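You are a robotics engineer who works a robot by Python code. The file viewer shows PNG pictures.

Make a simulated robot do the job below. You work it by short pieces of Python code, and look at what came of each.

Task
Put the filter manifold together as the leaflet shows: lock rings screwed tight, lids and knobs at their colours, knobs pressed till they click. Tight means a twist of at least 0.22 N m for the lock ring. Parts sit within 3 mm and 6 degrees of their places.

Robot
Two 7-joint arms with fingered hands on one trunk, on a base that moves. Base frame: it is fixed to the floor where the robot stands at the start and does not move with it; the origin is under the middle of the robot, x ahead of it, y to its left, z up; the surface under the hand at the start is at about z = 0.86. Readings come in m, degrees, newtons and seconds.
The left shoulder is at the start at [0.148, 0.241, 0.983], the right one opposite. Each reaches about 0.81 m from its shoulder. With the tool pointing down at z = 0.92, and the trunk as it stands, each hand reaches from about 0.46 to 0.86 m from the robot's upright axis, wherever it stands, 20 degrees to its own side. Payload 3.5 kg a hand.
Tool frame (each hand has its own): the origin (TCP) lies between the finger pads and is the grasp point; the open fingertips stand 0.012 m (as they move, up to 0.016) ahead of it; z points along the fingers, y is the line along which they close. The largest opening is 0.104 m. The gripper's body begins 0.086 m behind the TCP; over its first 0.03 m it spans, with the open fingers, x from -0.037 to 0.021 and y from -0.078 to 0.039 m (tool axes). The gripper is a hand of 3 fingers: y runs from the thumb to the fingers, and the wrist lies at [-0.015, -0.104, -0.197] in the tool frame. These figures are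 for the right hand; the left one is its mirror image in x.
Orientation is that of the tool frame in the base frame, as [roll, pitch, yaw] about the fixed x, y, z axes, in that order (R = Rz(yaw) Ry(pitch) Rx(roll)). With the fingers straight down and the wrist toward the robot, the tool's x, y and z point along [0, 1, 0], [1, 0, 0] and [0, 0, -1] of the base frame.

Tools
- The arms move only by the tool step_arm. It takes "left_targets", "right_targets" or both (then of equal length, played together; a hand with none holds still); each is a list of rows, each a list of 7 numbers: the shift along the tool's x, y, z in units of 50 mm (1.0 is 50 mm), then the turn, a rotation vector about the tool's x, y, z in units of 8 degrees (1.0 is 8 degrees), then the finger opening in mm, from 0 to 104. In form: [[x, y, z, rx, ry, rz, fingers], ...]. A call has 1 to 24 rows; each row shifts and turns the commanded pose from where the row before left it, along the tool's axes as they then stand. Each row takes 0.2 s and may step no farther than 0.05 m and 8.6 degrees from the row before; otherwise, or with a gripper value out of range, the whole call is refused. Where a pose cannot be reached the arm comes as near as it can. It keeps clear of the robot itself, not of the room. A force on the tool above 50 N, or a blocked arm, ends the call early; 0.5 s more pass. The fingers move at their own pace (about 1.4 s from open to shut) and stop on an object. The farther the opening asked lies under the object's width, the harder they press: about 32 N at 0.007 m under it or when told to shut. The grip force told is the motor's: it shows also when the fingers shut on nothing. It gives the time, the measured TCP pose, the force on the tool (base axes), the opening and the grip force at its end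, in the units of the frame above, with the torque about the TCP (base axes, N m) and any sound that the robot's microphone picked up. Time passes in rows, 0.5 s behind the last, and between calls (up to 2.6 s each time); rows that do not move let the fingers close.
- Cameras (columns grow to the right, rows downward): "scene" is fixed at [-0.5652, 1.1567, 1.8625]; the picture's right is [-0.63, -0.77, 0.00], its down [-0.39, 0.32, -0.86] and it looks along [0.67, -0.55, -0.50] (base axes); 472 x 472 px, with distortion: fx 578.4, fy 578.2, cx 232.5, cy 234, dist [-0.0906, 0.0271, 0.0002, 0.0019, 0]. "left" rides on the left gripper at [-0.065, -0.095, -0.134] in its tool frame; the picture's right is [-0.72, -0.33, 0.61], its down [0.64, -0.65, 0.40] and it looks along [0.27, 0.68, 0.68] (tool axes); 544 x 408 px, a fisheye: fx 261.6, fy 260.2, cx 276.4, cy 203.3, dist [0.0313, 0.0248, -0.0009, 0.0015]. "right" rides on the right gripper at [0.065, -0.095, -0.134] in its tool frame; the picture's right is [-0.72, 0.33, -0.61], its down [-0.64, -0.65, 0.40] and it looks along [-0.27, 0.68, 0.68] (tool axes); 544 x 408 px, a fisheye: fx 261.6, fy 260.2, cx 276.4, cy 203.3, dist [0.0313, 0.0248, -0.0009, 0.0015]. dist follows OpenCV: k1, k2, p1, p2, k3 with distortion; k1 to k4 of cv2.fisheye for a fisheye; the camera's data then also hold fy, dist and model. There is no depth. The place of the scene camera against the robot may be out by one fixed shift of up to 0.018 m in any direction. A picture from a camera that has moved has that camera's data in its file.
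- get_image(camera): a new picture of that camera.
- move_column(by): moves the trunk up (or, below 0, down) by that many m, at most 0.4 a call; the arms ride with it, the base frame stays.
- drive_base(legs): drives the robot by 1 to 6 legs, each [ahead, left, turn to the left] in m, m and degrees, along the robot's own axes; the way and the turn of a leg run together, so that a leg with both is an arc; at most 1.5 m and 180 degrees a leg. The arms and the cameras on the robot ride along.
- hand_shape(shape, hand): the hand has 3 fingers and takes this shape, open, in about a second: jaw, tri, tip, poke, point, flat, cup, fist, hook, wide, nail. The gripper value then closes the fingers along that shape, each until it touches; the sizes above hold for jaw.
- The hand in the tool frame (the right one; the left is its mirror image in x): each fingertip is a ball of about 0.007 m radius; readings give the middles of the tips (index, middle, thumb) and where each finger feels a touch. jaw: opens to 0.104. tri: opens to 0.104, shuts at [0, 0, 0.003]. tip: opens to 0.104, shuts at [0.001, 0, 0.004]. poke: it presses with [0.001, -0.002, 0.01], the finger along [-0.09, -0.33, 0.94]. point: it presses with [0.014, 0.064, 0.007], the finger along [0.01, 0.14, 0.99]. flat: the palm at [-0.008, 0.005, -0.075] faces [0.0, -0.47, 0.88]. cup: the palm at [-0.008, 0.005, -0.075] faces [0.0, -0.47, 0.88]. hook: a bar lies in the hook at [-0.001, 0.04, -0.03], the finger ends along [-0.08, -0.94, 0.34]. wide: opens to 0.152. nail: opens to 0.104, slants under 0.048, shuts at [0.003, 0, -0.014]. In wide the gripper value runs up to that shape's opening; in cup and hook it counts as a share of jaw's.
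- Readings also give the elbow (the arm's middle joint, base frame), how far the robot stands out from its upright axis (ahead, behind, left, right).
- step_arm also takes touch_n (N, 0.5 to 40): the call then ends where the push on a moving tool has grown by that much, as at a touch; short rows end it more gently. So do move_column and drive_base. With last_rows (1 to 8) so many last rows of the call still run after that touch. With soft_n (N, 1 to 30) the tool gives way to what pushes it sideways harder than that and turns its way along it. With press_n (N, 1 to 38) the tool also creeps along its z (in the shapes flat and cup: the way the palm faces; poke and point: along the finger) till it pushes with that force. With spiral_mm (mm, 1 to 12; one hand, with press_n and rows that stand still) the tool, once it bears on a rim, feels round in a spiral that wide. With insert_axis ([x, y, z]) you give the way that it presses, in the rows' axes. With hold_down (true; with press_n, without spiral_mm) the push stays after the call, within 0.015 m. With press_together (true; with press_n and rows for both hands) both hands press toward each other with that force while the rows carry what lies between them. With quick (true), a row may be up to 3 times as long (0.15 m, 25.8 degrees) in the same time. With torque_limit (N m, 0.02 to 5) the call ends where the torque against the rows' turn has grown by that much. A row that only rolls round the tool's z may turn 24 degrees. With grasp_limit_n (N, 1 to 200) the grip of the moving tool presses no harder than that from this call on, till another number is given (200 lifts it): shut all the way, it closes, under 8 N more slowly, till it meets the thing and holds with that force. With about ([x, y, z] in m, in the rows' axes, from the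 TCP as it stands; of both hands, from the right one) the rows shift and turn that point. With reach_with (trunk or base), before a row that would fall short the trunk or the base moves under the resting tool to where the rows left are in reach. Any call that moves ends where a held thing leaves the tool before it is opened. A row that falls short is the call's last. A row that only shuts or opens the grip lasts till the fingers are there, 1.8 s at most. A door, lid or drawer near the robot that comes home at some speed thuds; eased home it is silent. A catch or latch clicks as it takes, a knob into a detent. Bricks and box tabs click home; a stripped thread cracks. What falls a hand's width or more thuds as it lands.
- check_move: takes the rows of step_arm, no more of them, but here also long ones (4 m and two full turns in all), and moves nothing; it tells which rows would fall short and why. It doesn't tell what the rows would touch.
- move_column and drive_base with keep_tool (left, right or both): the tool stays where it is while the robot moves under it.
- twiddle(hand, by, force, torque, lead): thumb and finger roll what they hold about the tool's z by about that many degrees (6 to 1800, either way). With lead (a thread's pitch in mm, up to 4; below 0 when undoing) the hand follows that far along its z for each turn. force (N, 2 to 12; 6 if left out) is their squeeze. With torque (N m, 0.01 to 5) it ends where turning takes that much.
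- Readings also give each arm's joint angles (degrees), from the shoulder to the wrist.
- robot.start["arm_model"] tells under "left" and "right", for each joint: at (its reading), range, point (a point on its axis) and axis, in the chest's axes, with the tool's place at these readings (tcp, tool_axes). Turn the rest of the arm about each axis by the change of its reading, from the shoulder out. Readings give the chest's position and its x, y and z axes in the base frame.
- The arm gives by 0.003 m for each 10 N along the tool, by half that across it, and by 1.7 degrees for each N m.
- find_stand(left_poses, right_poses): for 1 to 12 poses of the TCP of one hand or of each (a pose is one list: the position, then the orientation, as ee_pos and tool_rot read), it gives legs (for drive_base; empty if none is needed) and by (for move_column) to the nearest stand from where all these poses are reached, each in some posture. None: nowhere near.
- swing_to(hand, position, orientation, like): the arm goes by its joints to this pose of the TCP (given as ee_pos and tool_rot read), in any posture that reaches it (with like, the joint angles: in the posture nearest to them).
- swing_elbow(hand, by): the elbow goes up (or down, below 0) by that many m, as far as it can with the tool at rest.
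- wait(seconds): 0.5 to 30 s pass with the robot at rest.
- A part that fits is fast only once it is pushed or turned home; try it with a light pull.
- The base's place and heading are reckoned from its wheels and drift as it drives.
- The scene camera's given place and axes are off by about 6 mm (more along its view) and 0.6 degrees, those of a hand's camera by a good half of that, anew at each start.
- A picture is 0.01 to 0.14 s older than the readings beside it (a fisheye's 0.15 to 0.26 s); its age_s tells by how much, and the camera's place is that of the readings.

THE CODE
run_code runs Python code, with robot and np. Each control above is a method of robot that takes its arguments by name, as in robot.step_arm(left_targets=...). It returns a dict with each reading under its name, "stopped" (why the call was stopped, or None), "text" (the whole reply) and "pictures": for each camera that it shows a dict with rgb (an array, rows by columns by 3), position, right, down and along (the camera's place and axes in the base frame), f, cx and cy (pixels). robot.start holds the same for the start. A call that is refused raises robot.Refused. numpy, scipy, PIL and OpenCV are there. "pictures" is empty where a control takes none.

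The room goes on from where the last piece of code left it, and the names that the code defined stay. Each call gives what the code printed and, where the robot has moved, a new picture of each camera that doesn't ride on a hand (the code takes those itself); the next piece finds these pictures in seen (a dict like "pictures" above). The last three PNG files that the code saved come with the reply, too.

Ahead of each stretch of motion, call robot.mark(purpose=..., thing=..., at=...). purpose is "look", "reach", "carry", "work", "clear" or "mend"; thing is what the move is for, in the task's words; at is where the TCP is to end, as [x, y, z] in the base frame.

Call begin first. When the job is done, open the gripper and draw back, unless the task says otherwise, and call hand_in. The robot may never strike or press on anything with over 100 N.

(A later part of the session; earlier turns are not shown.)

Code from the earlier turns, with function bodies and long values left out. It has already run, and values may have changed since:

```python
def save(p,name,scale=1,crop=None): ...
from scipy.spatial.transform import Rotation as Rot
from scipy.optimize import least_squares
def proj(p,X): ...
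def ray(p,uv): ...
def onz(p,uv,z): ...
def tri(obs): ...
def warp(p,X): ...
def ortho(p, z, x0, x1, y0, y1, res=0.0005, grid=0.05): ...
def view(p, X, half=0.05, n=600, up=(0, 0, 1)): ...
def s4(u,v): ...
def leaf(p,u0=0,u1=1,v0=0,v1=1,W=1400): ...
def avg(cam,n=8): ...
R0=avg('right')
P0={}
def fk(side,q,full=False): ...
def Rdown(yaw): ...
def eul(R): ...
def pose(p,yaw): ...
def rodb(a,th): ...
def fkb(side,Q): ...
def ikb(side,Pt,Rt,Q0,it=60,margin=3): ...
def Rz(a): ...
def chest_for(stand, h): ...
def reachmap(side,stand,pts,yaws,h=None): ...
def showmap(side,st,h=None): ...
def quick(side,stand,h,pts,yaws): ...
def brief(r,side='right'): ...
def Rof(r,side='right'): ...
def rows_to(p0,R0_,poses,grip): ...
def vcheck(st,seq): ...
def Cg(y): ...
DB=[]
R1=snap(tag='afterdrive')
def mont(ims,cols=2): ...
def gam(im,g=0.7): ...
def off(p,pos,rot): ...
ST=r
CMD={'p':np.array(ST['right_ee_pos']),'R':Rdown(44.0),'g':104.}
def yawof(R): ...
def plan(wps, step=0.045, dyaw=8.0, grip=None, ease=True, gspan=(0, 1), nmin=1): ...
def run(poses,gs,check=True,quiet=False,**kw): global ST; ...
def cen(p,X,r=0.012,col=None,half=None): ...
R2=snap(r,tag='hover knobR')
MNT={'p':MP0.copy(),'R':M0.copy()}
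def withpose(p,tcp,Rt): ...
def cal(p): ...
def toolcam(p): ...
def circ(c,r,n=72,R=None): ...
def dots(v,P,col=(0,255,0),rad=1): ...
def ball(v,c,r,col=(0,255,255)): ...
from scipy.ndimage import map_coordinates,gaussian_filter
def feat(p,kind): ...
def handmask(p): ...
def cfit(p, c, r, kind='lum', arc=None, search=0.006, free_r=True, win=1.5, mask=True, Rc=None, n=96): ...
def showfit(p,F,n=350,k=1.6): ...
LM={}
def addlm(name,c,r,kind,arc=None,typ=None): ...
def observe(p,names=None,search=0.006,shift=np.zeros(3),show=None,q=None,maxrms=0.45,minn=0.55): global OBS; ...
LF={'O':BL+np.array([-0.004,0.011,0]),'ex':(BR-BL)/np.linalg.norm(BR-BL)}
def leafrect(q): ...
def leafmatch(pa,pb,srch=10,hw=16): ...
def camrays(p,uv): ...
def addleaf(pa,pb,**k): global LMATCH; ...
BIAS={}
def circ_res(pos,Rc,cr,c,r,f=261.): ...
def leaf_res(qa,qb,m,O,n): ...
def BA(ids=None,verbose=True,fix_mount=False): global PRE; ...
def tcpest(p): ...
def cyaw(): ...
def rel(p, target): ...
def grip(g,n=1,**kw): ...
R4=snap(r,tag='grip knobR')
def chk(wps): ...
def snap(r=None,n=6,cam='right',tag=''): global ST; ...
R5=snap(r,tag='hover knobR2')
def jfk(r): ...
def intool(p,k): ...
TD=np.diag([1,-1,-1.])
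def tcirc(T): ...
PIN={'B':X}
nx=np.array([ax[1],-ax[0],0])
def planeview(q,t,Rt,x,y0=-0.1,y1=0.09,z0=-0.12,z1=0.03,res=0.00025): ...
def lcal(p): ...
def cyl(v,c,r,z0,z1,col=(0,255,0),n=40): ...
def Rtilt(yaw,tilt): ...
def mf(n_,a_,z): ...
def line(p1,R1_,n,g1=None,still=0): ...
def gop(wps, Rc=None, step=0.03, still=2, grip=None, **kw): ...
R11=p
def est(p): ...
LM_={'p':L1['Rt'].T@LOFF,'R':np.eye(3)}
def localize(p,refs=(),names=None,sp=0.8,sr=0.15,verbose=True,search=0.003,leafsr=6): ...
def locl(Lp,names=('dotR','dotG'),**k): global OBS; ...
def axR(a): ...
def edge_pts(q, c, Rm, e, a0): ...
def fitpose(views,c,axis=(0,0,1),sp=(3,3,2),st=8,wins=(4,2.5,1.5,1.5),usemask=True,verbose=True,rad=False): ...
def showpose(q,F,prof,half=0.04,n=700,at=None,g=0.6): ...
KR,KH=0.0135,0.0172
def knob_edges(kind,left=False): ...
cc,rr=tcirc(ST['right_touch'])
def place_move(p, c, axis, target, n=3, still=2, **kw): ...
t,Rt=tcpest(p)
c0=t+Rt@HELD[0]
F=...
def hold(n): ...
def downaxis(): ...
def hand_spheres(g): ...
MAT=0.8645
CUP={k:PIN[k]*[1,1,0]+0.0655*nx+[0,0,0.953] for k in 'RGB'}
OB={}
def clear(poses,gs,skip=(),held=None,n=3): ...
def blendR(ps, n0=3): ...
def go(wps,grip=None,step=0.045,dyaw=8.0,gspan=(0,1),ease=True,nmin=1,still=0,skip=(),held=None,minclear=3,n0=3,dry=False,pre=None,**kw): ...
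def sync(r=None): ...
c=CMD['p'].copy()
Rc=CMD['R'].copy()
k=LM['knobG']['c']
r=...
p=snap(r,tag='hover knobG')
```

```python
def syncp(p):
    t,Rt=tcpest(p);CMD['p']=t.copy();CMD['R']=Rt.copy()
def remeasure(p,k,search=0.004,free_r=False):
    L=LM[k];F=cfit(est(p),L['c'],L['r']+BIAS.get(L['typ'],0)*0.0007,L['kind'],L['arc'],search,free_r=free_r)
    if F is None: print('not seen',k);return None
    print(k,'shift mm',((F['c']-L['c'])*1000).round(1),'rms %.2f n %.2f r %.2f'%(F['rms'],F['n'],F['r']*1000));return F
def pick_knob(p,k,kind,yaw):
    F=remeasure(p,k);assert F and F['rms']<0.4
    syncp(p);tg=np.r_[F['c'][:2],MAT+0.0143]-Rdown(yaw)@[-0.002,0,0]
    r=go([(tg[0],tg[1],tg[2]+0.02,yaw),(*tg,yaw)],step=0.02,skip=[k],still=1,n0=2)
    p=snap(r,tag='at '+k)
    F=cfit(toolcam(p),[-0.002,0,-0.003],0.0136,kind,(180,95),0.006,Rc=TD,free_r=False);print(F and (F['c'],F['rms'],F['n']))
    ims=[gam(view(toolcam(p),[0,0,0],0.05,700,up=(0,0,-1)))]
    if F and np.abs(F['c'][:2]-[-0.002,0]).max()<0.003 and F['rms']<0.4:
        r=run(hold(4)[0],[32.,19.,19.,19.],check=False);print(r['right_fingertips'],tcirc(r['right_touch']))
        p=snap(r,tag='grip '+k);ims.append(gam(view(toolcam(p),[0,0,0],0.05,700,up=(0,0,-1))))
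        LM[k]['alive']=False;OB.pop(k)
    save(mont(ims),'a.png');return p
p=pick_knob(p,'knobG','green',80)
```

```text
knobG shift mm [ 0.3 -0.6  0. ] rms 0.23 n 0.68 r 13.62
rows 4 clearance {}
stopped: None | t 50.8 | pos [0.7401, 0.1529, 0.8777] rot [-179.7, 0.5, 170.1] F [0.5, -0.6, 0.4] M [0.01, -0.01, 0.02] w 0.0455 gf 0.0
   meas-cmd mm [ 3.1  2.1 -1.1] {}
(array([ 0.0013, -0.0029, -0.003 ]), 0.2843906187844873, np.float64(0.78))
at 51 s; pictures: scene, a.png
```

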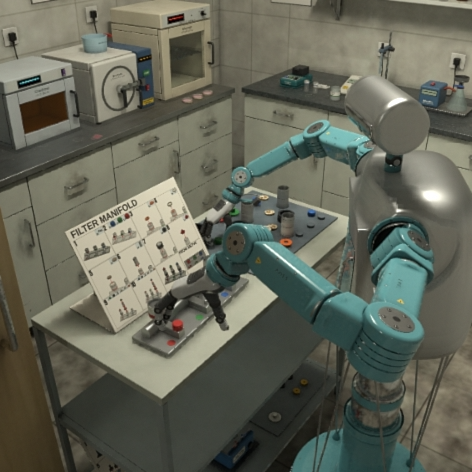

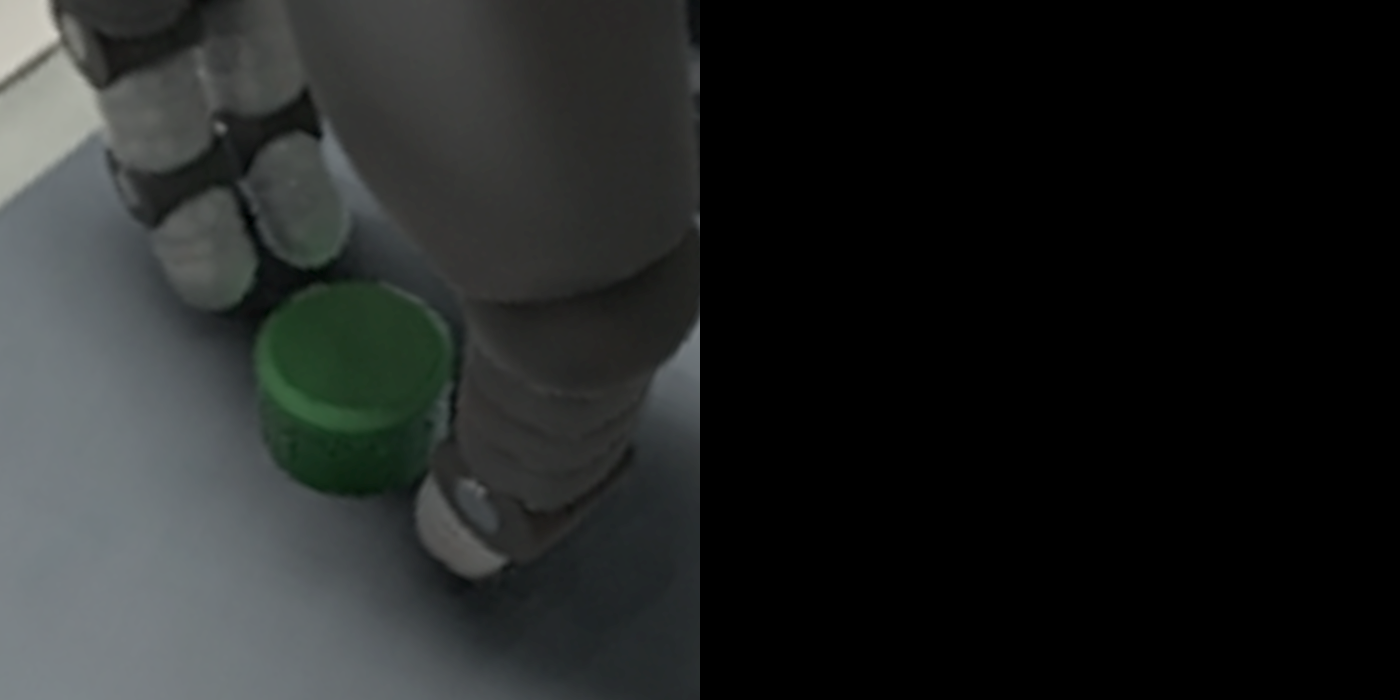

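```python
c=CMD['p']+CMD['R']@np.array([0.0035,-0.0028,0])+[0,0,0.0007];Rc=CMD['R'].copy()
r=run([(c,Rc)]*5,[40.,30.,19.,19.,19.],check=False);print(r['right_fingertips'],tcirc(r['right_touch']))
p=snap(r,tag='grip knobG');LM['knobG']['alive']=False;OB.pop('knobG');localize(p,[R5,R2])
t,Rt=tcpest(p);cc,rr=tcirc(ST['right_touch']);c0=t+Rt@np.r_[cc,0.002];c0[2]=MAT
F=fitpose([(est(p),knob_edges('green'),0.4)],c0,sp=(2,2,0.3),st=1,usemask=False)
print((F['c']-t)@Rt);HELD=((F['c']-t)@Rt,F['R'][:,2]@Rt)
save(showpose(est(p),F,[(KR,0),(KR,KH-0.001)],0.035),'a.png')
```

```text
stopped: stopped in row 5 (right hand): the held thing left the tool; the commanded pose is now the measured one | t 53.2 | pos [0.7345, 0.1507, 0.8791] rot [-179.7, 0.5, 170.1] F [-0.4, 0.3, -0.8] M [0.0, 0.0, -0.02] w 0.0174 gf 0.0
   meas-cmd mm [ 1.5  2.  -0.4] {'right_mean force': [0.15, 0.18, 0.11], 'stopped in row 5 (right hand)': 'the held thing left the tool; the commanded pose is now the measured one'}
Traceback (most recent call last):
  File "code53", line 3, in <module>
    r=run([(c,Rc)]*5,[40.,30.,19.,19.,19.],check=False);print(r['right_fingertips'],tcirc(r['right_touch']))
                                                                                          ~^^^^^^^^^^^^^^^
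KeyError: 'right_touch'
at 53 s; pictures: scene
```

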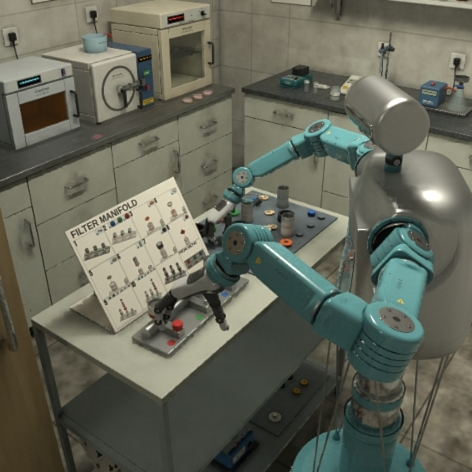

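```python
print(r['text'])
p=snap(r,tag='lost knobG');save(p,'r.png',2)
save(view(avg('scene'),[0.72,0.1,0.88],0.2,1000),'s.png')
```

```text
clock: 53.2
left_ee_pos: [0.1543, 0.6668, 1.1549]
left_tool_rot: [-179.9, -0.1, 133.9]
left_wrist_force: [-0.8, 0.8, -0.3]
left_mean force: [-0.07, -0.09, -0.01]
left_moment: [-0.06, 0.0, 0.03]
left_grip_width: 0.1034
left_gripper_force: 0.0
left_shape: jaw
left_fingertips: [[-0.0055, 0.0581, 0.0029], [0.0108, 0.0588, 0.0044], [0.0003, -0.0594, 0.0026]]
left_joint angles: [126.8, 80.3, -105.3, 122.8, 77.9, -73.4, 44.4]
left_elbow: [-0.2036, 0.5757, 1.293]
right_ee_pos: [0.7345, 0.1507, 0.8791]
right_tool_rot: [-179.7, 0.5, 170.1]
right_wrist_force: [-0.4, 0.3, -0.8]
right_mean force: [0.15, 0.18, 0.11]
right_moment: [0.0, 0.0, -0.02]
right_grip_width: 0.0174
right_gripper_force: 0.0
right_shape: jaw
right_fingertips: [[0.0065, 0.0157, 0.004], [-0.0112, 0.0159, 0.0038], [-0.0009, -0.017, 0.0021]]
right_joint angles: [80.7, 67.5, -106.5, 77.1, 122.3, -29.5, -49.2]
right_elbow: [0.5672, -0.1322, 1.2175]
right joints allow a turn about the tool's z of: [0.0, -50.0]
trunk travel left (down, up): [-0.356, 0.398]
robot x, y, heading: [0.0776, 0.1061, 44.2]
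stands out: [0.56, 0.24, 0.6, 0.574]
chest position: [0.102, 0.1255, 1.2622]
chest axes: [[0.7164, 0.6923, -0.0872], [-0.6949, 0.7191, 0.0], [0.0627, 0.0606, 0.9962]]
stopped in row 5 (right hand): the held thing left the tool; the commanded pose is now the measured one
at 53 s; pictures: r.png, s.png
```

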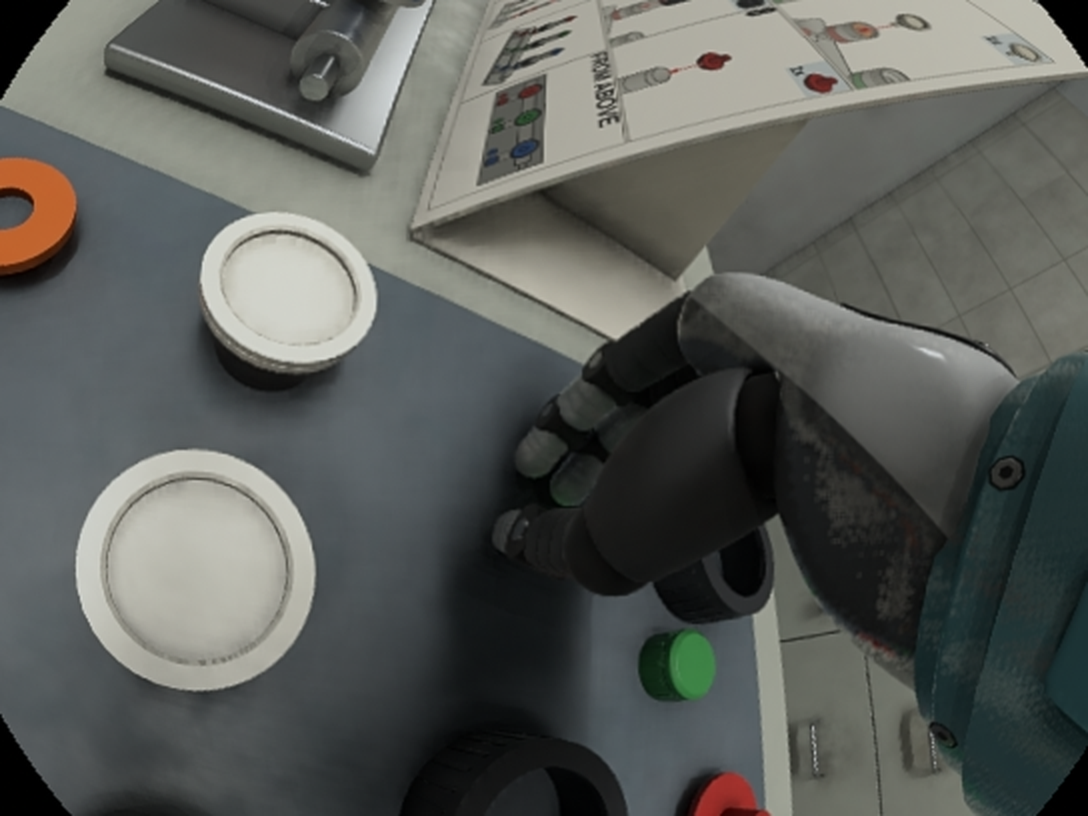

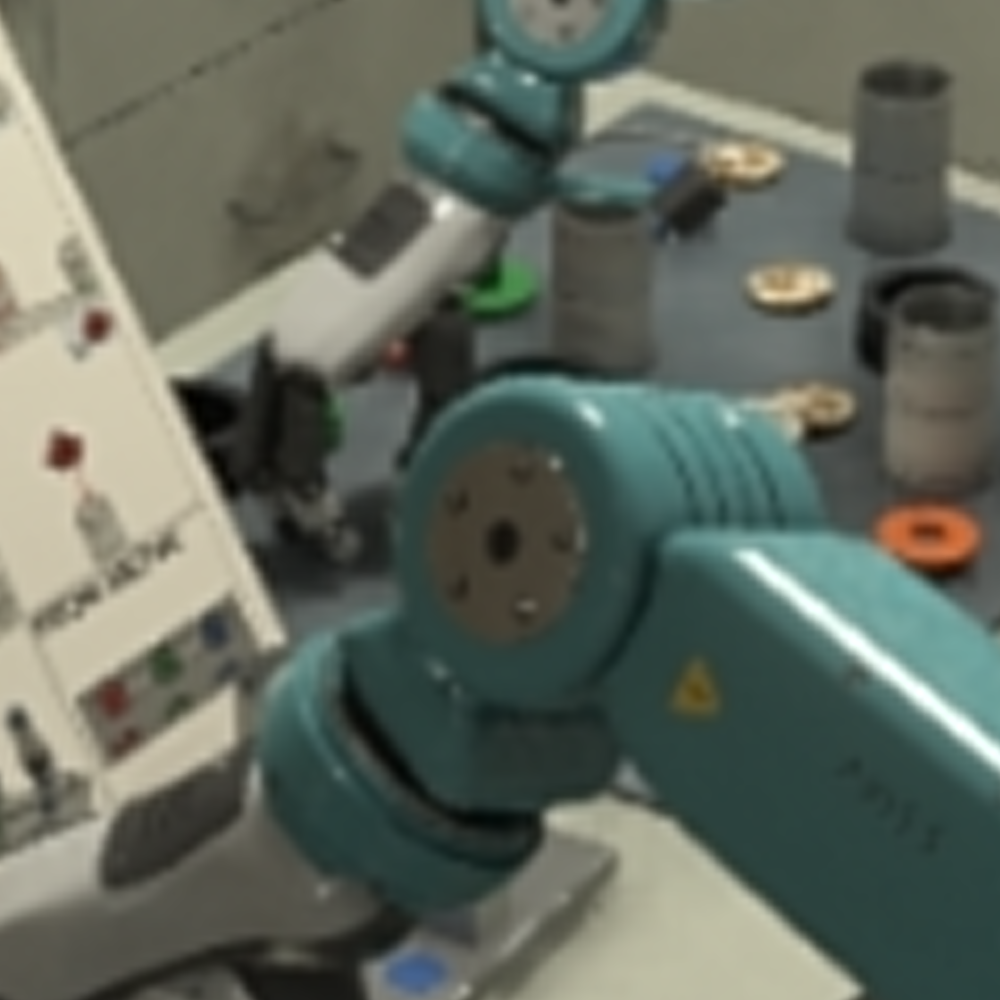

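```python
RG=p;LM['knobG']['alive']=False;localize(p,[R5,R2])
q=est(p);X=onz(q,(693/2,664/2),0.8815);print(X)
F=fitpose([(q,[('c',KR,KH-0.001,180,90,'green'),('s',KR,0.001,0.015,-1,'green'),('s',KR,0.001,0.015,1,'green'),('c',KR,0,0,80,'green')],0.4)],[X[0],X[1],MAT],sp=(4,4,0.1),st=0.5)
addlm('knobG2',[F['c'][0],F['c'][1],0.8815],0.0137,'green',(180,95),typ='knob');k=LM['knobG2']['c']
print('old knob in tool at closing',intool(p,'knobG'))
RR,RH=0.030,0.029
v1=showpose(q,F,[(KR,0),(KR,KH-0.001)],0.07);cyl(v1,OB['ring1'],RR,MAT,MAT+RH)
v2=view(est(R1),[0.829,0.168,0.88],0.07,700);v2['rgb']=gam(v2);cyl(v2,OB['ring1'],RR,MAT,MAT+RH)
save(mont([v1,v2]),'a.png')
OB.pop('knobG',None);OB['knobG2']=[k[0],k[1],0.0137,0.86,0.8815]
c0=dict(CMD)
for y in range(-40,120,10):
    CMD['p']=np.array([k[0],k[1],0.92]);CMD['R']=Rdown(y);CMD['g']=42
    print(y,clear([(np.array([k[0],k[1],0.879]),Rdown(y))],[42],skip=['knobG2']))
CMD.update(c0)
```

```text
loc right 27 [ 0.09 -0.92  0.41  0.01  0.15 -0.1 ] sd [0.04 0.1  0.13 0.04 0.02 0.02] [('sup1', 0.4), ('sup2', 0.4)] [(20, 0.1), (12, 0.2)]
[0.8184 0.1152 0.8815]
fit c [0.8195 0.1158 0.8645] axis [-0.0525 -0.0065  0.9986] tilt 3.0 dr 0.00 sd [0.23 0.14 0.11 0.73 1.15] [(30, 0.11), (10, 0.41), (9, 0.19), (24, 0.18)]
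old knob in tool at closing [-0.0038  0.0019 -0.002 ]
-40 {'ring1': (7.1, 0, 11), 'lidR': (2.0, 0, 6)}
-30 {'ring1': (13.0, 0, 10), 'lidR': (3.5, 0, 6)}
-20 {'ring1': (17.8, 0, 10), 'lidR': (7.4, 0, 6)}
-10 {'ring1': (17.9, 0, 0), 'lidR': (13.0, 0, 6)}
0 {'ring1': (13.0, 0, 0), 'lidR': (19.5, 0, 6)}
10 {'ring1': (7.9, 0, 0)}
20 {'ring1': (2.8, 0, 1)}
30 {'ring1': (-4.1, 0, 1), 'ring2': (16.8, 0, 11)}
40 {'ring1': (-11.1, 0, 1), 'ring2': (14.6, 0, 11)}
50 {'ring1': (-14.4, 0, 1), 'ring2': (14.4, 0, 11)}
60 {'ring1': (-14.4, 0, 1), 'ring2': (16.2, 0, 11)}
70 {'ring1': (-14.4, 0, 1), 'ring2': (19.8, 0, 11)}
80 {'ring1': (-14.4, 0, 1)}
90 {'ring1': (-14.4, 0, 1), 'lidR': (13.6, 0, 11)}
100 {'ring1': (-14.5, 0, 5), 'lidR': (8.0, 0, 11)}
110 {'ring1': (-14.4, 0, 6), 'lidR': (3.8, 0, 11)}
at 53 s; pictures: a.png
```

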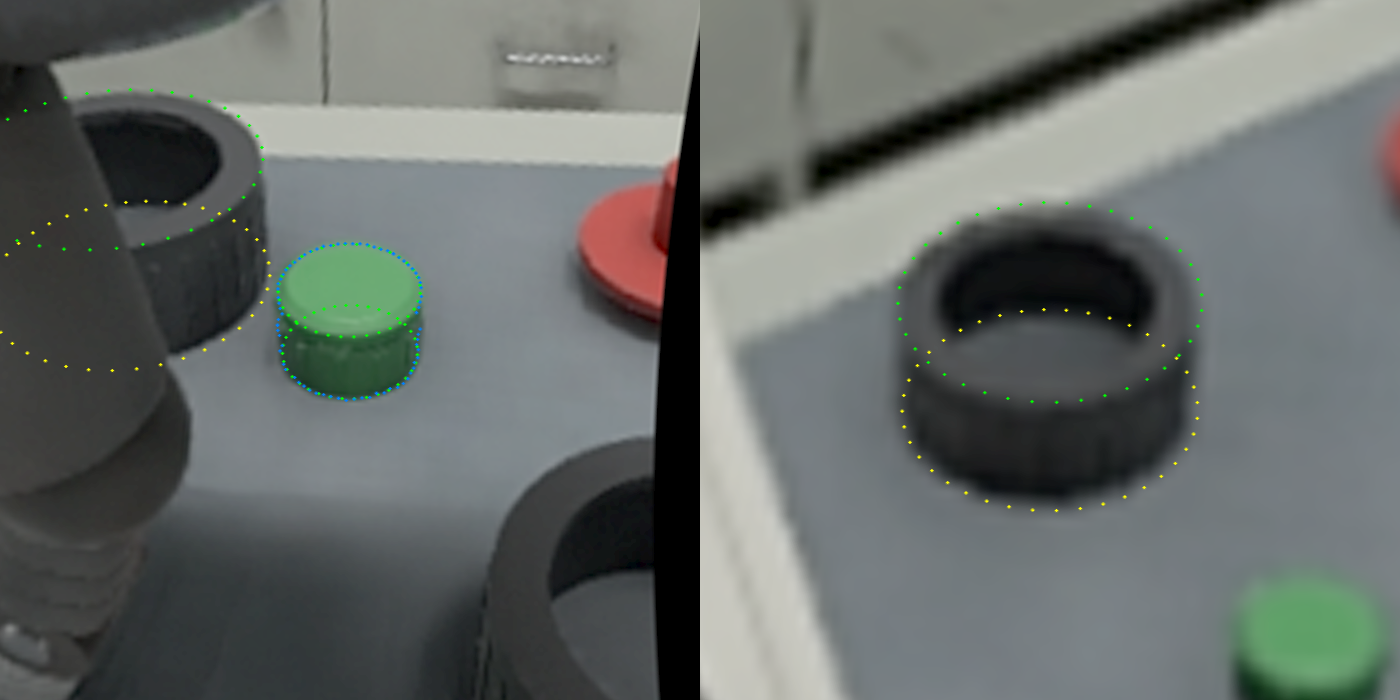

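```python
syncp(RG);k=LM['knobG2']['c'];k[:2]=[0.8188,0.1156]
robot.mark(purpose='mend',thing='green knob',at=[k[0],k[1],0.879])
r=go([(0.738,0.148,0.915,74),(0.78,0.125,0.945,35),(k[0]-0.002,k[1],0.945,-3),(k[0],k[1],0.915,-5)],grip=43,still=2,gspan=(0.05,0.6))
p=snap(r,tag='hover knobG2');localize(p,[R2,R4]);save(p,'r.png',2);print(intool(p,'knobG2'));F=remeasure(p,'knobG2')
```

```text
rows 13 clearance {}
stopped: None | t 56.2 | pos [0.8188, 0.1168, 0.9163] rot [179.8, 0.1, 84.9] F [0.2, 0.4, 0.2] M [0.0, 0.02, 0.0] w 0.0424 gf 0.1
   meas-cmd mm [-0.   1.2  1.3] {'right_mean force': [0.32, -0.27, 0.27]}
loc right 28 [-1.   -0.79  0.85  0.04 -0.05 -0.6 ] sd [0.23 0.19 0.26 0.15 0.15 0.16] [('ring2', 0.3), ('knobG2', 0.4)] []
[-0.0003  0.0009  0.0357]
knobG2 shift mm [-0.1 -0.   0. ] rms 0.16 n 0.70 r 13.62
at 56 s; pictures: scene, r.png
```

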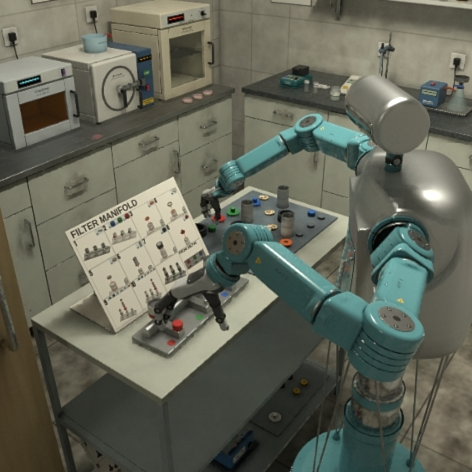

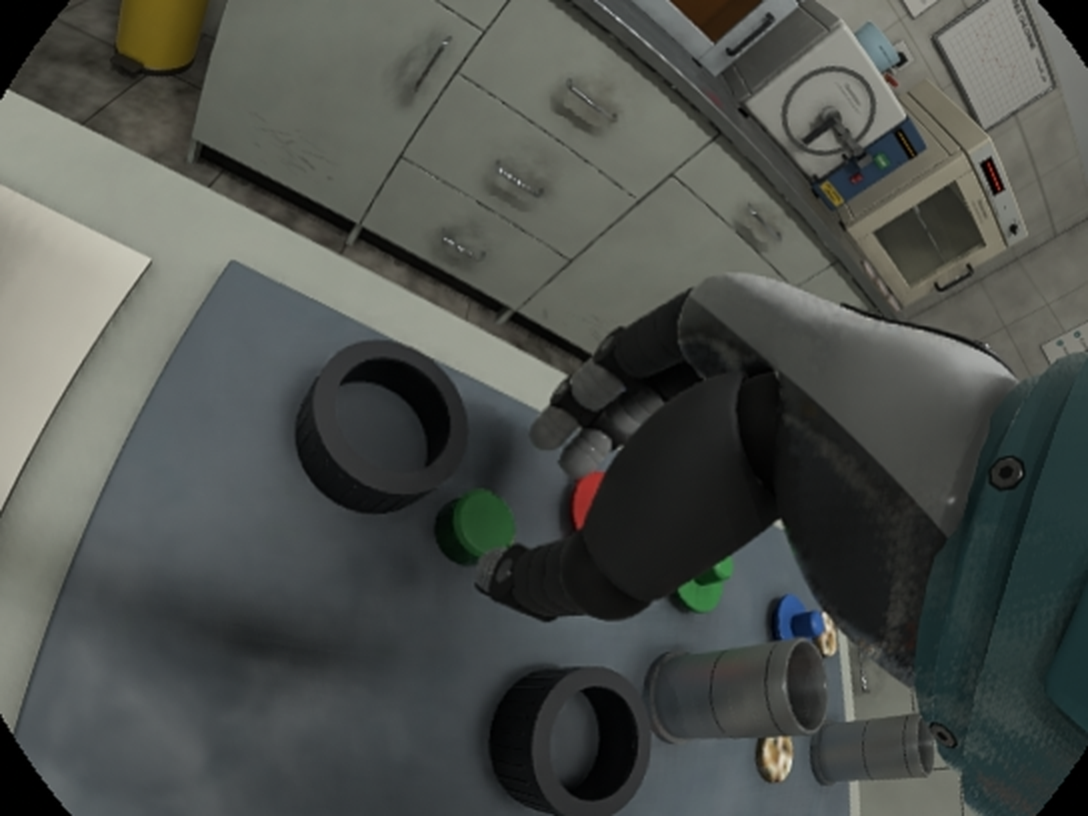

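```python
RG2=p
def pick_knob(p,k,kind,yaw,x0=-0.0008):
    F=remeasure(p,k);assert F and F['rms']<0.4
    syncp(p);tg=np.r_[F['c'][:2],MAT+0.0143]-Rdown(yaw)@[x0,0,0]
    r=go([(*tg,yaw)],step=0.015,skip=[k],still=2,n0=2)
    p=snap(r,tag='at '+k);zt=r['right_ee_pos'][2]-0.8815
    F=cfit(toolcam(p),[x0,0,zt],0.0136,kind,(180,95),0.006,Rc=TD,free_r=False);print(F and (F['c'],F['rms'],F['n']))
    ims=[gam(view(toolcam(p),[0,0,0],0.05,700,up=(0,0,-1)))]
    if F and abs(F['c'][0]-x0)<0.0018 and abs(F['c'][1])<0.003 and F['rms']<0.4:
        r=run(hold(5)[0],[33.,28.,23.5,19.5,19.5],check=False);print(r['right_fingertips'])
        p=snap(r,tag='grip '+k);ims.append(gam(view(toolcam(p),[0,0,0],0.05,700,up=(0,0,-1))))
        if 'right_touch' in r: LM[k]['alive']=False;OB.pop(k)
    save(mont(ims),'a.png');return p
p=pick_knob(p,'knobG2','green',-5)
```

```text
knobG2 shift mm [-0.1 -0.   0. ] rms 0.16 n 0.70 r 13.62
rows 4 clearance {'ring1': (14.9, 3, 0), 'lidR': (16.6, 2, 6)}
stopped: None | t 57.8 | pos [0.8205, 0.1167, 0.8786] rot [-179.9, -0.2, 85.4] F [0.5, 0.5, 3.4] M [-0.01, -0.01, 0.02] w 0.0427 gf 0.0
   meas-cmd mm [ 1.7  0.3 -0.2] {'right_mean force': [0.05, -0.17, 2.03], 'right_touch': [None, [-0.0066, 0.0268, 0.0119], [0.0035, -0.0326, 0.0126]]}
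(array([-0.0021, -0.0005, -0.0029]), 0.3400841496886831, np.float64(0.34))
stopped: None | t 59.3 | pos [0.8205, 0.1169, 0.8785] rot [-179.8, -0.2, 85.4] F [0.5, 1.0, 1.2] M [0.0, 0.0, -0.02] w 0.0204 gf 5.2
   meas-cmd mm [ 1.7  0.5 -0.3] {'right_mean force': [-0.65, 0.16, 3.05], 'right_touch': [[0.0046, 0.0122, 0.0036], [-0.0095, 0.0121, 0.0047], [-0.0012, -0.0131, 0.0041]]}
[[0.0061, 0.0157, 0.0034], [-0.0122, 0.0159, 0.0037], [0.0005, -0.017, 0.0019]]
at 59 s; pictures: scene, a.png
```

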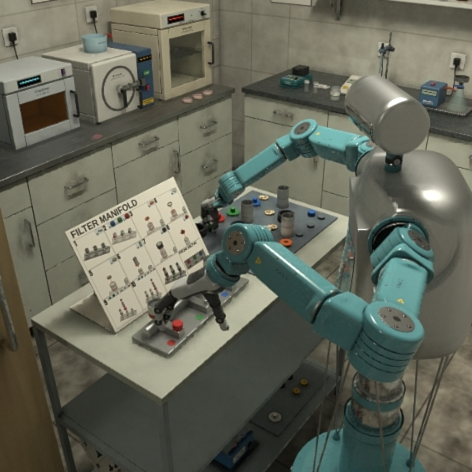

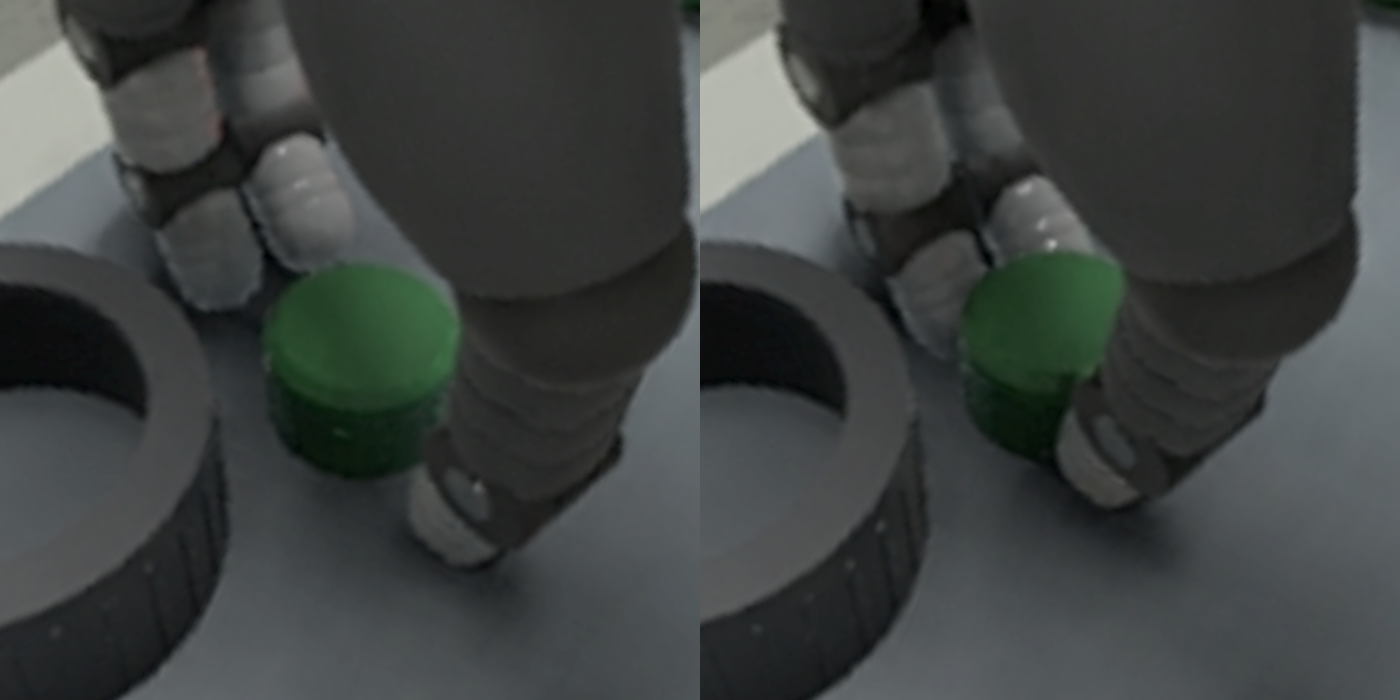

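```python
dz=0.0015
MNT['p']=MNT['p']-[0,0,dz];MAT+=dz;LF['O']=LF['O']+[0,0,dz]
for k in LM: LM[k]['c'][2]+=dz
for k in 'RGB': PIN[k]=PIN[k]+[0,0,dz];CUP[k]=CUP[k]+[0,0,dz]
for k in OB: OB[k][4]+=dz
for q in DB:
    if 'fix' in q: q['fix']=(q['fix'][0]+[0,0,dz],q['fix'][1])
LM_['p']=LM_['p']-[0,0,dz]
t,Rt=tcpest(p);cc,rr=tcirc(ST['right_touch']);c0=t+Rt@np.r_[cc,0.002];c0[2]=MAT;print(cc,rr)
F=fitpose([(est(p),knob_edges('green'),0.4)],c0,sp=(2,2,0.2),st=0.5,usemask=False)
HELD=((F['c']-t)@Rt,np.array([0,0,-1.]));print(HELD)
def held_fit(p,views,sp=(1,1,0.5),st=2,**k):
    t,Rt=tcpest(p);return fitpose(views,t+Rt@HELD[0],Rt@HELD[1],sp=sp,st=st,**k)
P=PIN['G'];o=Rdown(100)@HELD[0];tg=P-o+[0,0,0.022];print(tg)
robot.mark(purpose='carry',thing='green knob',at=list(P-o-[0,0,0.012]))
sync()
hk=np.array([[-0.002,0,0.004,0.015]])
r=go([(0.818,0.115,0.925,-3),(0.74,0.13,0.975,20),(0.6,0.22,0.995,60),(0.49,0.35,0.995,92),(tg[0],tg[1],0.985,100),(*tg,100)],still=2,held=hk,skip=['pinG'])
p=snap(r,tag='hover pinG');localize(p,[R11,R1],['dotG','dotB']);Lp=snap(cam='left',n=10);locl(Lp,['dotR'])
print(tcirc(r['right_touch']),r['right_fingertips'])
F=held_fit(p,[(est(p),knob_edges('green'),0.4)],usemask=False)
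vs=[showpose(est(q),F,[(KR,0),(KR,KH-0.001)],0.04) for q in (p,Lp)]
for v in vs: cyl(v,P,0.004,P[2]-0.012,P[2],n=16)
save(mont(vs),'a.png');print((F['c']-P)*1000)
```

```text
[-0.0024  0.0005] 0.013632476904907606
fit c [0.8232 0.1135 0.866 ] axis [0.     0.0029 1.    ] tilt 0.2 dr 0.00 sd [0.23 0.2  0.21 0.58 0.5 ] [(20, 0.25), (5, 0.17)]
(array([-0.0032,  0.003 ,  0.0124]), array([ 0.,  0., -1.]))
[0.4621 0.4085 0.9473]
rows 17 clearance {'ring1': (9.2, 0, 20), 'lidR': (18.7, 0, 6)}
stopped: None | t 63.6 | pos [0.4593, 0.4082, 0.9457] rot [-179.9, 0.1, -169.8] F [0.8, 0.3, -0.3] M [0.02, 0.01, 0.0] w 0.0195 gf 2.7
   meas-cmd mm [-2.8 -0.3 -1.6] {'right_mean force': [-0.23, 0.13, -0.32], 'right_touch': [[0.0042, 0.011, 0.0039], [-0.0085, 0.0108, 0.0038], [-0.0015, -0.0145, 0.003]]}
loc right 31 [ 1.2   0.93  0.08  0.09  0.12 -0.01] sd [0.12 0.2  0.24 0.12 0.08 0.06] [('dotG', 1.2), ('dotB', 0.6)] [(14, 0.2)]
loc left 32 [-0.36  0.27  0.34  0.02  0.01  0.02] sd [0.57 0.74 0.67 0.06 0.07 0.06] [('dotR', 0.2)] [(43, 0.1)]
(array([-0.002, -0.001]), np.float64(0.01349835344209464)) [[0.0056, 0.016, 0.0042], [-0.0114, 0.0157, 0.0029], [0.0005, -0.0186, 0.0027]]
fit c [0.4628 0.4122 0.9334] axis [-0.0314 -0.192   0.9809] tilt 11.2 dr 0.00 sd [0.22 0.61 0.47 4.2  1.77] [(13, 0.21), (9, 0.22), (9, 0.18)]
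[-1.9362  0.2889 20.4985]
at 64 s; pictures: scene, a.png
```

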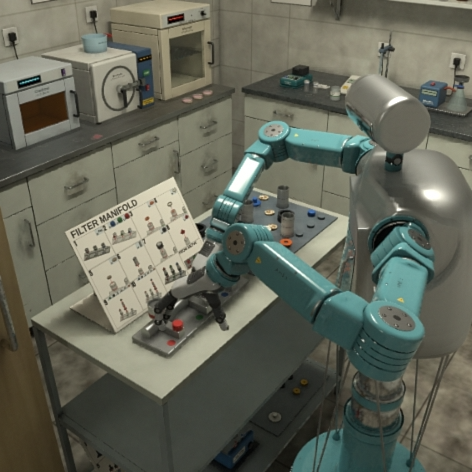

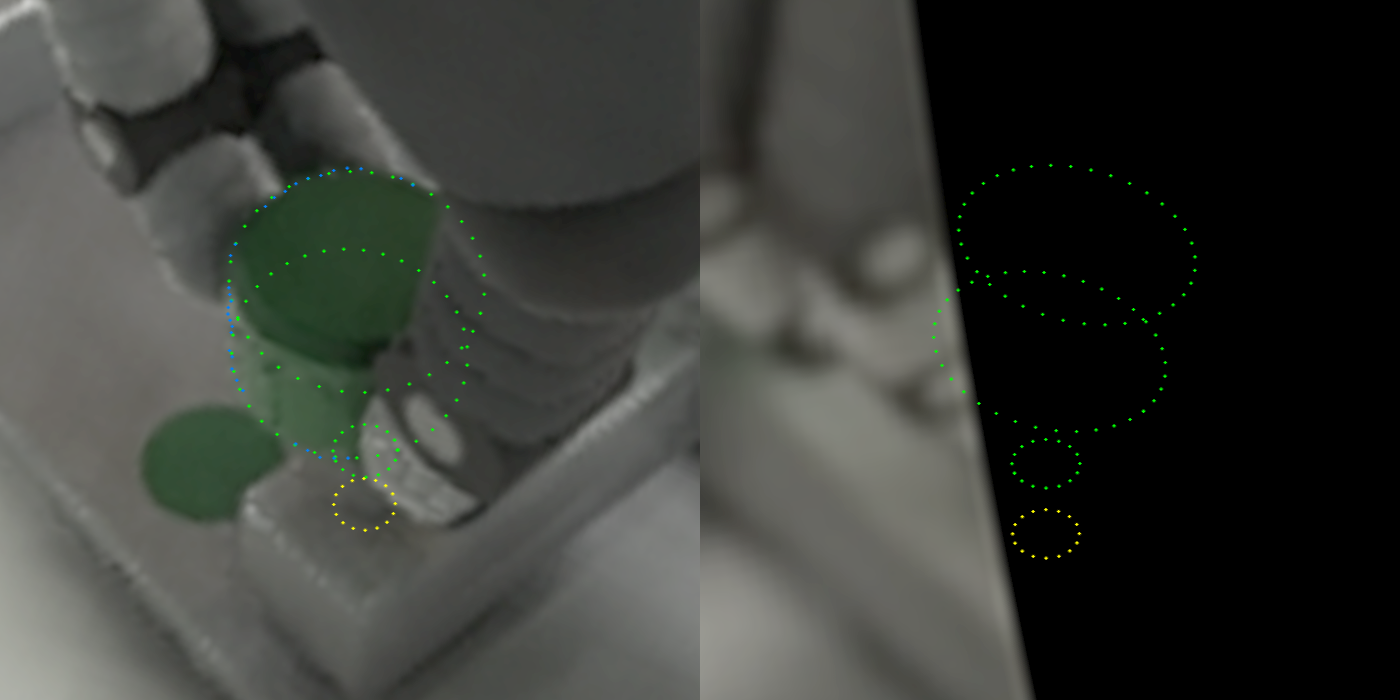

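```python
def robust(r,s): return np.sign(r)*s*np.sqrt(np.log1p((r/s)**2))
import re
def fitpose(views,c,axis=(0,0,1),sp=(3,3,2),st=8,wins=(4,2.5,1.5,1.5),usemask=True,verbose=True,rad=False):
    c0=np.array(c,float);R0_=axR(axis);x=np.zeros(6)
    def pose_(x): return c0+x[:3]/1000,Rot.from_rotvec(np.radians([x[3],x[4],0])).as_matrix()@R0_
    def mod(e,x): return (e[0],e[1]+x[5]/1000)+tuple(e[2:])
    cache={}
    for win in wins:
        c,Rm=pose_(x);M=[]
        for vi,(q,edges,sig) in enumerate(views):
            d=(q['position']-c)@Rm;a0=np.arctan2(d[1],d[0]);hm=handmask(q) if usemask else np.zeros(q['rgb'].shape[:2],np.uint8)
            for e in edges:
                if (vi,e[5]) not in cache: cache[vi,e[5]]=gaussian_filter(feat(q,e[5]),0.5) if e[5]!='any' else np.stack([gaussian_filter(q['rgb'][...,i].astype(float),0.5) for i in range(3)],-1)
                f=cache[vi,e[5]];P,T,U=edge_pts(q,c,Rm,mod(e,x),a0);uv=proj(q,P);t=proj(q,P+1e-4*T)-uv;o=proj(q,P+1e-4*U)-uv
                nn=np.c_[t[:,1],-t[:,0]];nn/=np.linalg.norm(nn,axis=1)[:,None];nn*=np.sign((nn*o).sum(1))[:,None]
                w=win if q['cam']=='right' else max(1.2,win*0.6);ts=np.arange(-w-0.5,w+0.51,0.1);S=uv[:,None]+ts[None,:,None]*nn[:,None]
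                if e[5]=='any':
                    pr=np.stack([map_coordinates(f[...,i],[S[...,1],S[...,0]],order=3,mode='nearest') for i in range(3)],-1);gr=np.linalg.norm(pr[:,:-10]-pr[:,10:],axis=-1)
                else:
                    pr=map_coordinates(f,[S[...,1],S[...,0]],order=3,mode='nearest');gr=(pr[:,:-10]-pr[:,10:])*(e[6] if len(e)>6 else 1)
                k=gr.argmax(1);s_=gr.max(1);iu=np.clip(np.round(uv).astype(int),0,[543,407])
                ok=(k>0)&(k<gr.shape[1]-1)&(hm[iu[:,1],iu[:,0]]==0)&(s_>2.5)&(uv[:,0]>3)&(uv[:,0]<540)&(uv[:,1]>3)&(uv[:,1]<404)
                if ok.sum()>=3:
                    ok&=s_>0.2*np.percentile(s_[ok],70);M.append((q,e,a0,uv+ts[5:-5][k][:,None]*nn,nn,ok,sig))
        fs=1.0+0.6*(win-1.5)
        def parts(x):
            c,Rm=pose_(x);return [robust((((proj(q,edge_pts(q,c,Rm,mod(e,x),a0)[0])-E)*nn).sum(1)/sig)[ok],fs)*0.7 for q,e,a0,E,nn,ok,sig in M]+[x/np.array(list(sp)+[st,st,1.0 if rad else 0.003])]
        s=least_squares(lambda x:np.concatenate(parts(x)),x);x=s.x
    c,Rm=pose_(x);sd=np.sqrt(np.diag(np.linalg.inv(s.jac.T@s.jac)))
    if verbose: print('fit c',c,'axis',Rm[:,2],'tilt %.1f'%np.degrees(np.arccos(Rm[2,2])),'dr %.2f'%x[5],'sd',sd[:5].round(2),[(int(m[5].sum()),round(float(np.median(abs(r_))*m[6]/0.7),2)) for m,r_ in zip(M,parts(x))])
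    return dict(c=c,R=Rm,M=M,dr=x[5]/1000)
pg=[q for q in DB if q.get('tag')=='grip knobG2'][0];pa=[q for q in DB if q.get('tag')=='at knobG2'][0]
vs=[]
for q,cc in ((pa,[-0.0021,0.0003]),(pg,[-0.0024,0.0012]),(p,[-0.002,-0.0002])):
    v=view(toolcam(q),[-0.002,0,0.004],0.025,600,up=(0,0,-1));v['rgb']=gam(v,0.55)
    dots(v,circ([*cc,0.0124],KR,36),(255,255,0));dots(v,circ([*cc,0.0124-0.016],KR,36));dots(v,circ([*cc,0.0124-0.0175],0.012,36),(255,0,255));vs.append(v)
save(mont(vs,3),'a.png')
```

```text
at 64 s; pictures: a.png
```

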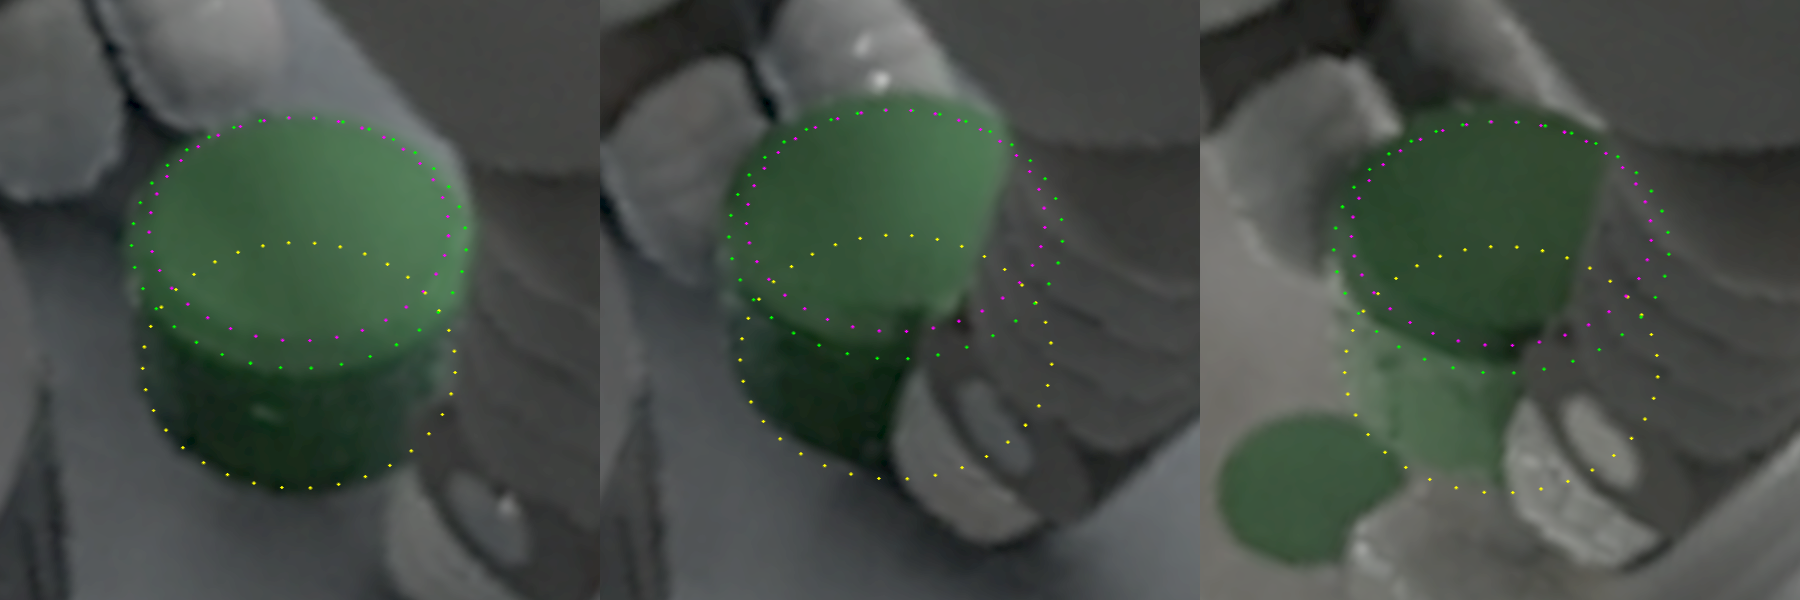

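```python
HELD=(np.array([-0.0023,0.0002,0.0112]),np.array([0,0,-1.]))
t,Rt=tcpest(p);print((t+Rt@HELD[0]-P)*1000)
r=place_move(p,t+Rt@HELD[0],Rt@HELD[1],P+[0,0,0.003])
p=snap(r,tag='above pinG');localize(p,[R11,R1],['dotG','dotB'])
t,Rt=tcpest(p);e=t+Rt@HELD[0]-P;print('err',e*1000,Rt@HELD[1],tcirc(r['right_touch']))
def descend(dxy,depth,step=0.002,first=0.001,**kw):
    c=CMD['p']+[dxy[0],dxy[1],0];Rc=CMD['R'].copy();z0=ST['right_ee_pos'][2]
    n=int(np.ceil((depth-first)/step));ps=[(c+[0,0,-first-(depth-first)*i/n],Rc) for i in range(n+1)]
    r=run(ps,[CMD['g']]*len(ps),**kw);print('sunk %.1f'%((z0-r['right_ee_pos'][2])*1000));return r
if np.abs(e[:2]).max()<0.002:
    robot.mark(purpose='work',thing='green knob',at=list(t-[0,0,0.015]))
    r=descend(-e[:2],e[2]+0.012,touch_n=2.5)
    p=snap(r,tag='on pinG')
v=view(est(p),P,0.035,700);v['rgb']=gam(v,0.6);cyl(v,P,KR,P[2]-0.012,P[2]+0.004,n=30);save(v,'a.png')
```

```text
[-2.0072 -2.1941 21.6855]
stopped: None | t 65.1 | pos [0.4634, 0.4093, 0.9262] rot [-179.9, 0.1, -169.8] F [0.9, 0.2, -0.2] M [0.0, 0.0, 0.02] w 0.0191 gf 3.8
   meas-cmd mm [-0.7 -1.4 -2.5] {'right_mean force': [-0.35, -0.05, -0.15], 'right_touch': [[0.0041, 0.0107, 0.003], [-0.0093, 0.011, 0.004], [-0.0021, -0.014, 0.0031]]}
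loc right 33 [-0.2   0.95 -0.34  0.12  0.13  0.01] sd [0.11 0.17 0.21 0.15 0.07 0.06] [('dotG', 1.0), ('dotB', 0.7)] [(10, 0.1)]
err [ 0.6851 -1.0618  1.7726] [ 0.0002 -0.0008  1.    ] (array([-0.0029, -0.0007]), np.float64(0.013340009704110138))
stopped: stopped in row 6 (right hand): the force on the tool changed by as much as was asked; the commanded pose now lies on the row's line, as far along as the tool got | t 66.8 | pos [0.4635, 0.4126, 0.9201] rot [-179.9, 0.2, -169.8] F [0.1, -0.1, 1.2] M [-0.01, -0.01, 0.01] w 0.0207 gf 7.1
   meas-cmd mm [0.  0.9 5.2] {'right_touch': [[0.0043, 0.0105, 0.0031], [-0.0102, 0.0109, 0.0033], [-0.0017, -0.0138, 0.0035]], 'stopped in row 6 (right hand)': "the force on the tool changed by as much as was asked; the commanded pose now lies on the row's line, as far along as the tool got"}
sunk 6.1
at 67 s; pictures: scene, a.png
```

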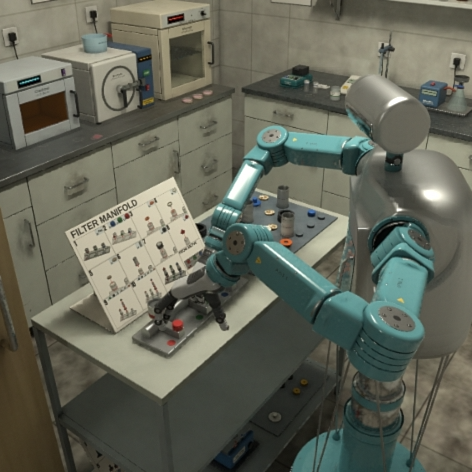

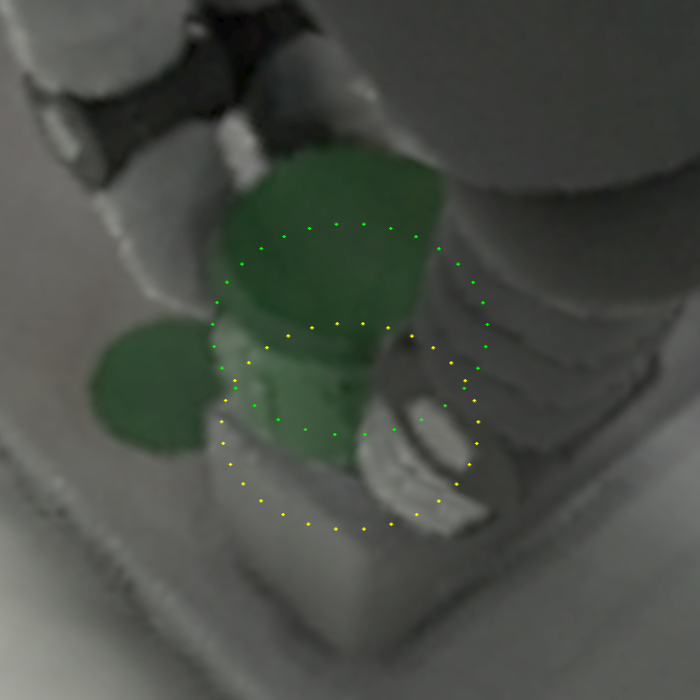

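```python
z0=r['right_ee_pos'][2]
r=run(*hold(8),check=False,press_n=5);print('sunk',(z0-r['right_ee_pos'][2])*1000,r['right_fingertips'])
p=snap(r,tag='on pinG 2')
v=view(est(p),P,0.035,700);v['rgb']=gam(v,0.6);cyl(v,P,KR,P[2]-0.012,P[2]+0.004,n=30);save(v,'a.png')
```

```text
stopped: None | t 68.9 | pos [0.4613, 0.412, 0.9119] rot [-180.0, 0.2, -169.8] F [2.0, -0.5, 3.0] M [0.0, -0.03, 0.01] w 0.0217 gf 6.5
   meas-cmd mm [-2.2 -0.6 -8.2] {'right_mean force': [1.13, -0.83, 1.4], 'right_touch': [[0.0035, 0.0101, 0.0032], [-0.0086, 0.0103, 0.0036], [-0.0022, -0.0142, 0.003]]}
sunk 8.199999999999985 [[0.0056, 0.0165, 0.0028], [-0.0111, 0.0145, 0.0023], [-0.0002, -0.0194, 0.0032]]
at 69 s; pictures: scene, a.png
```

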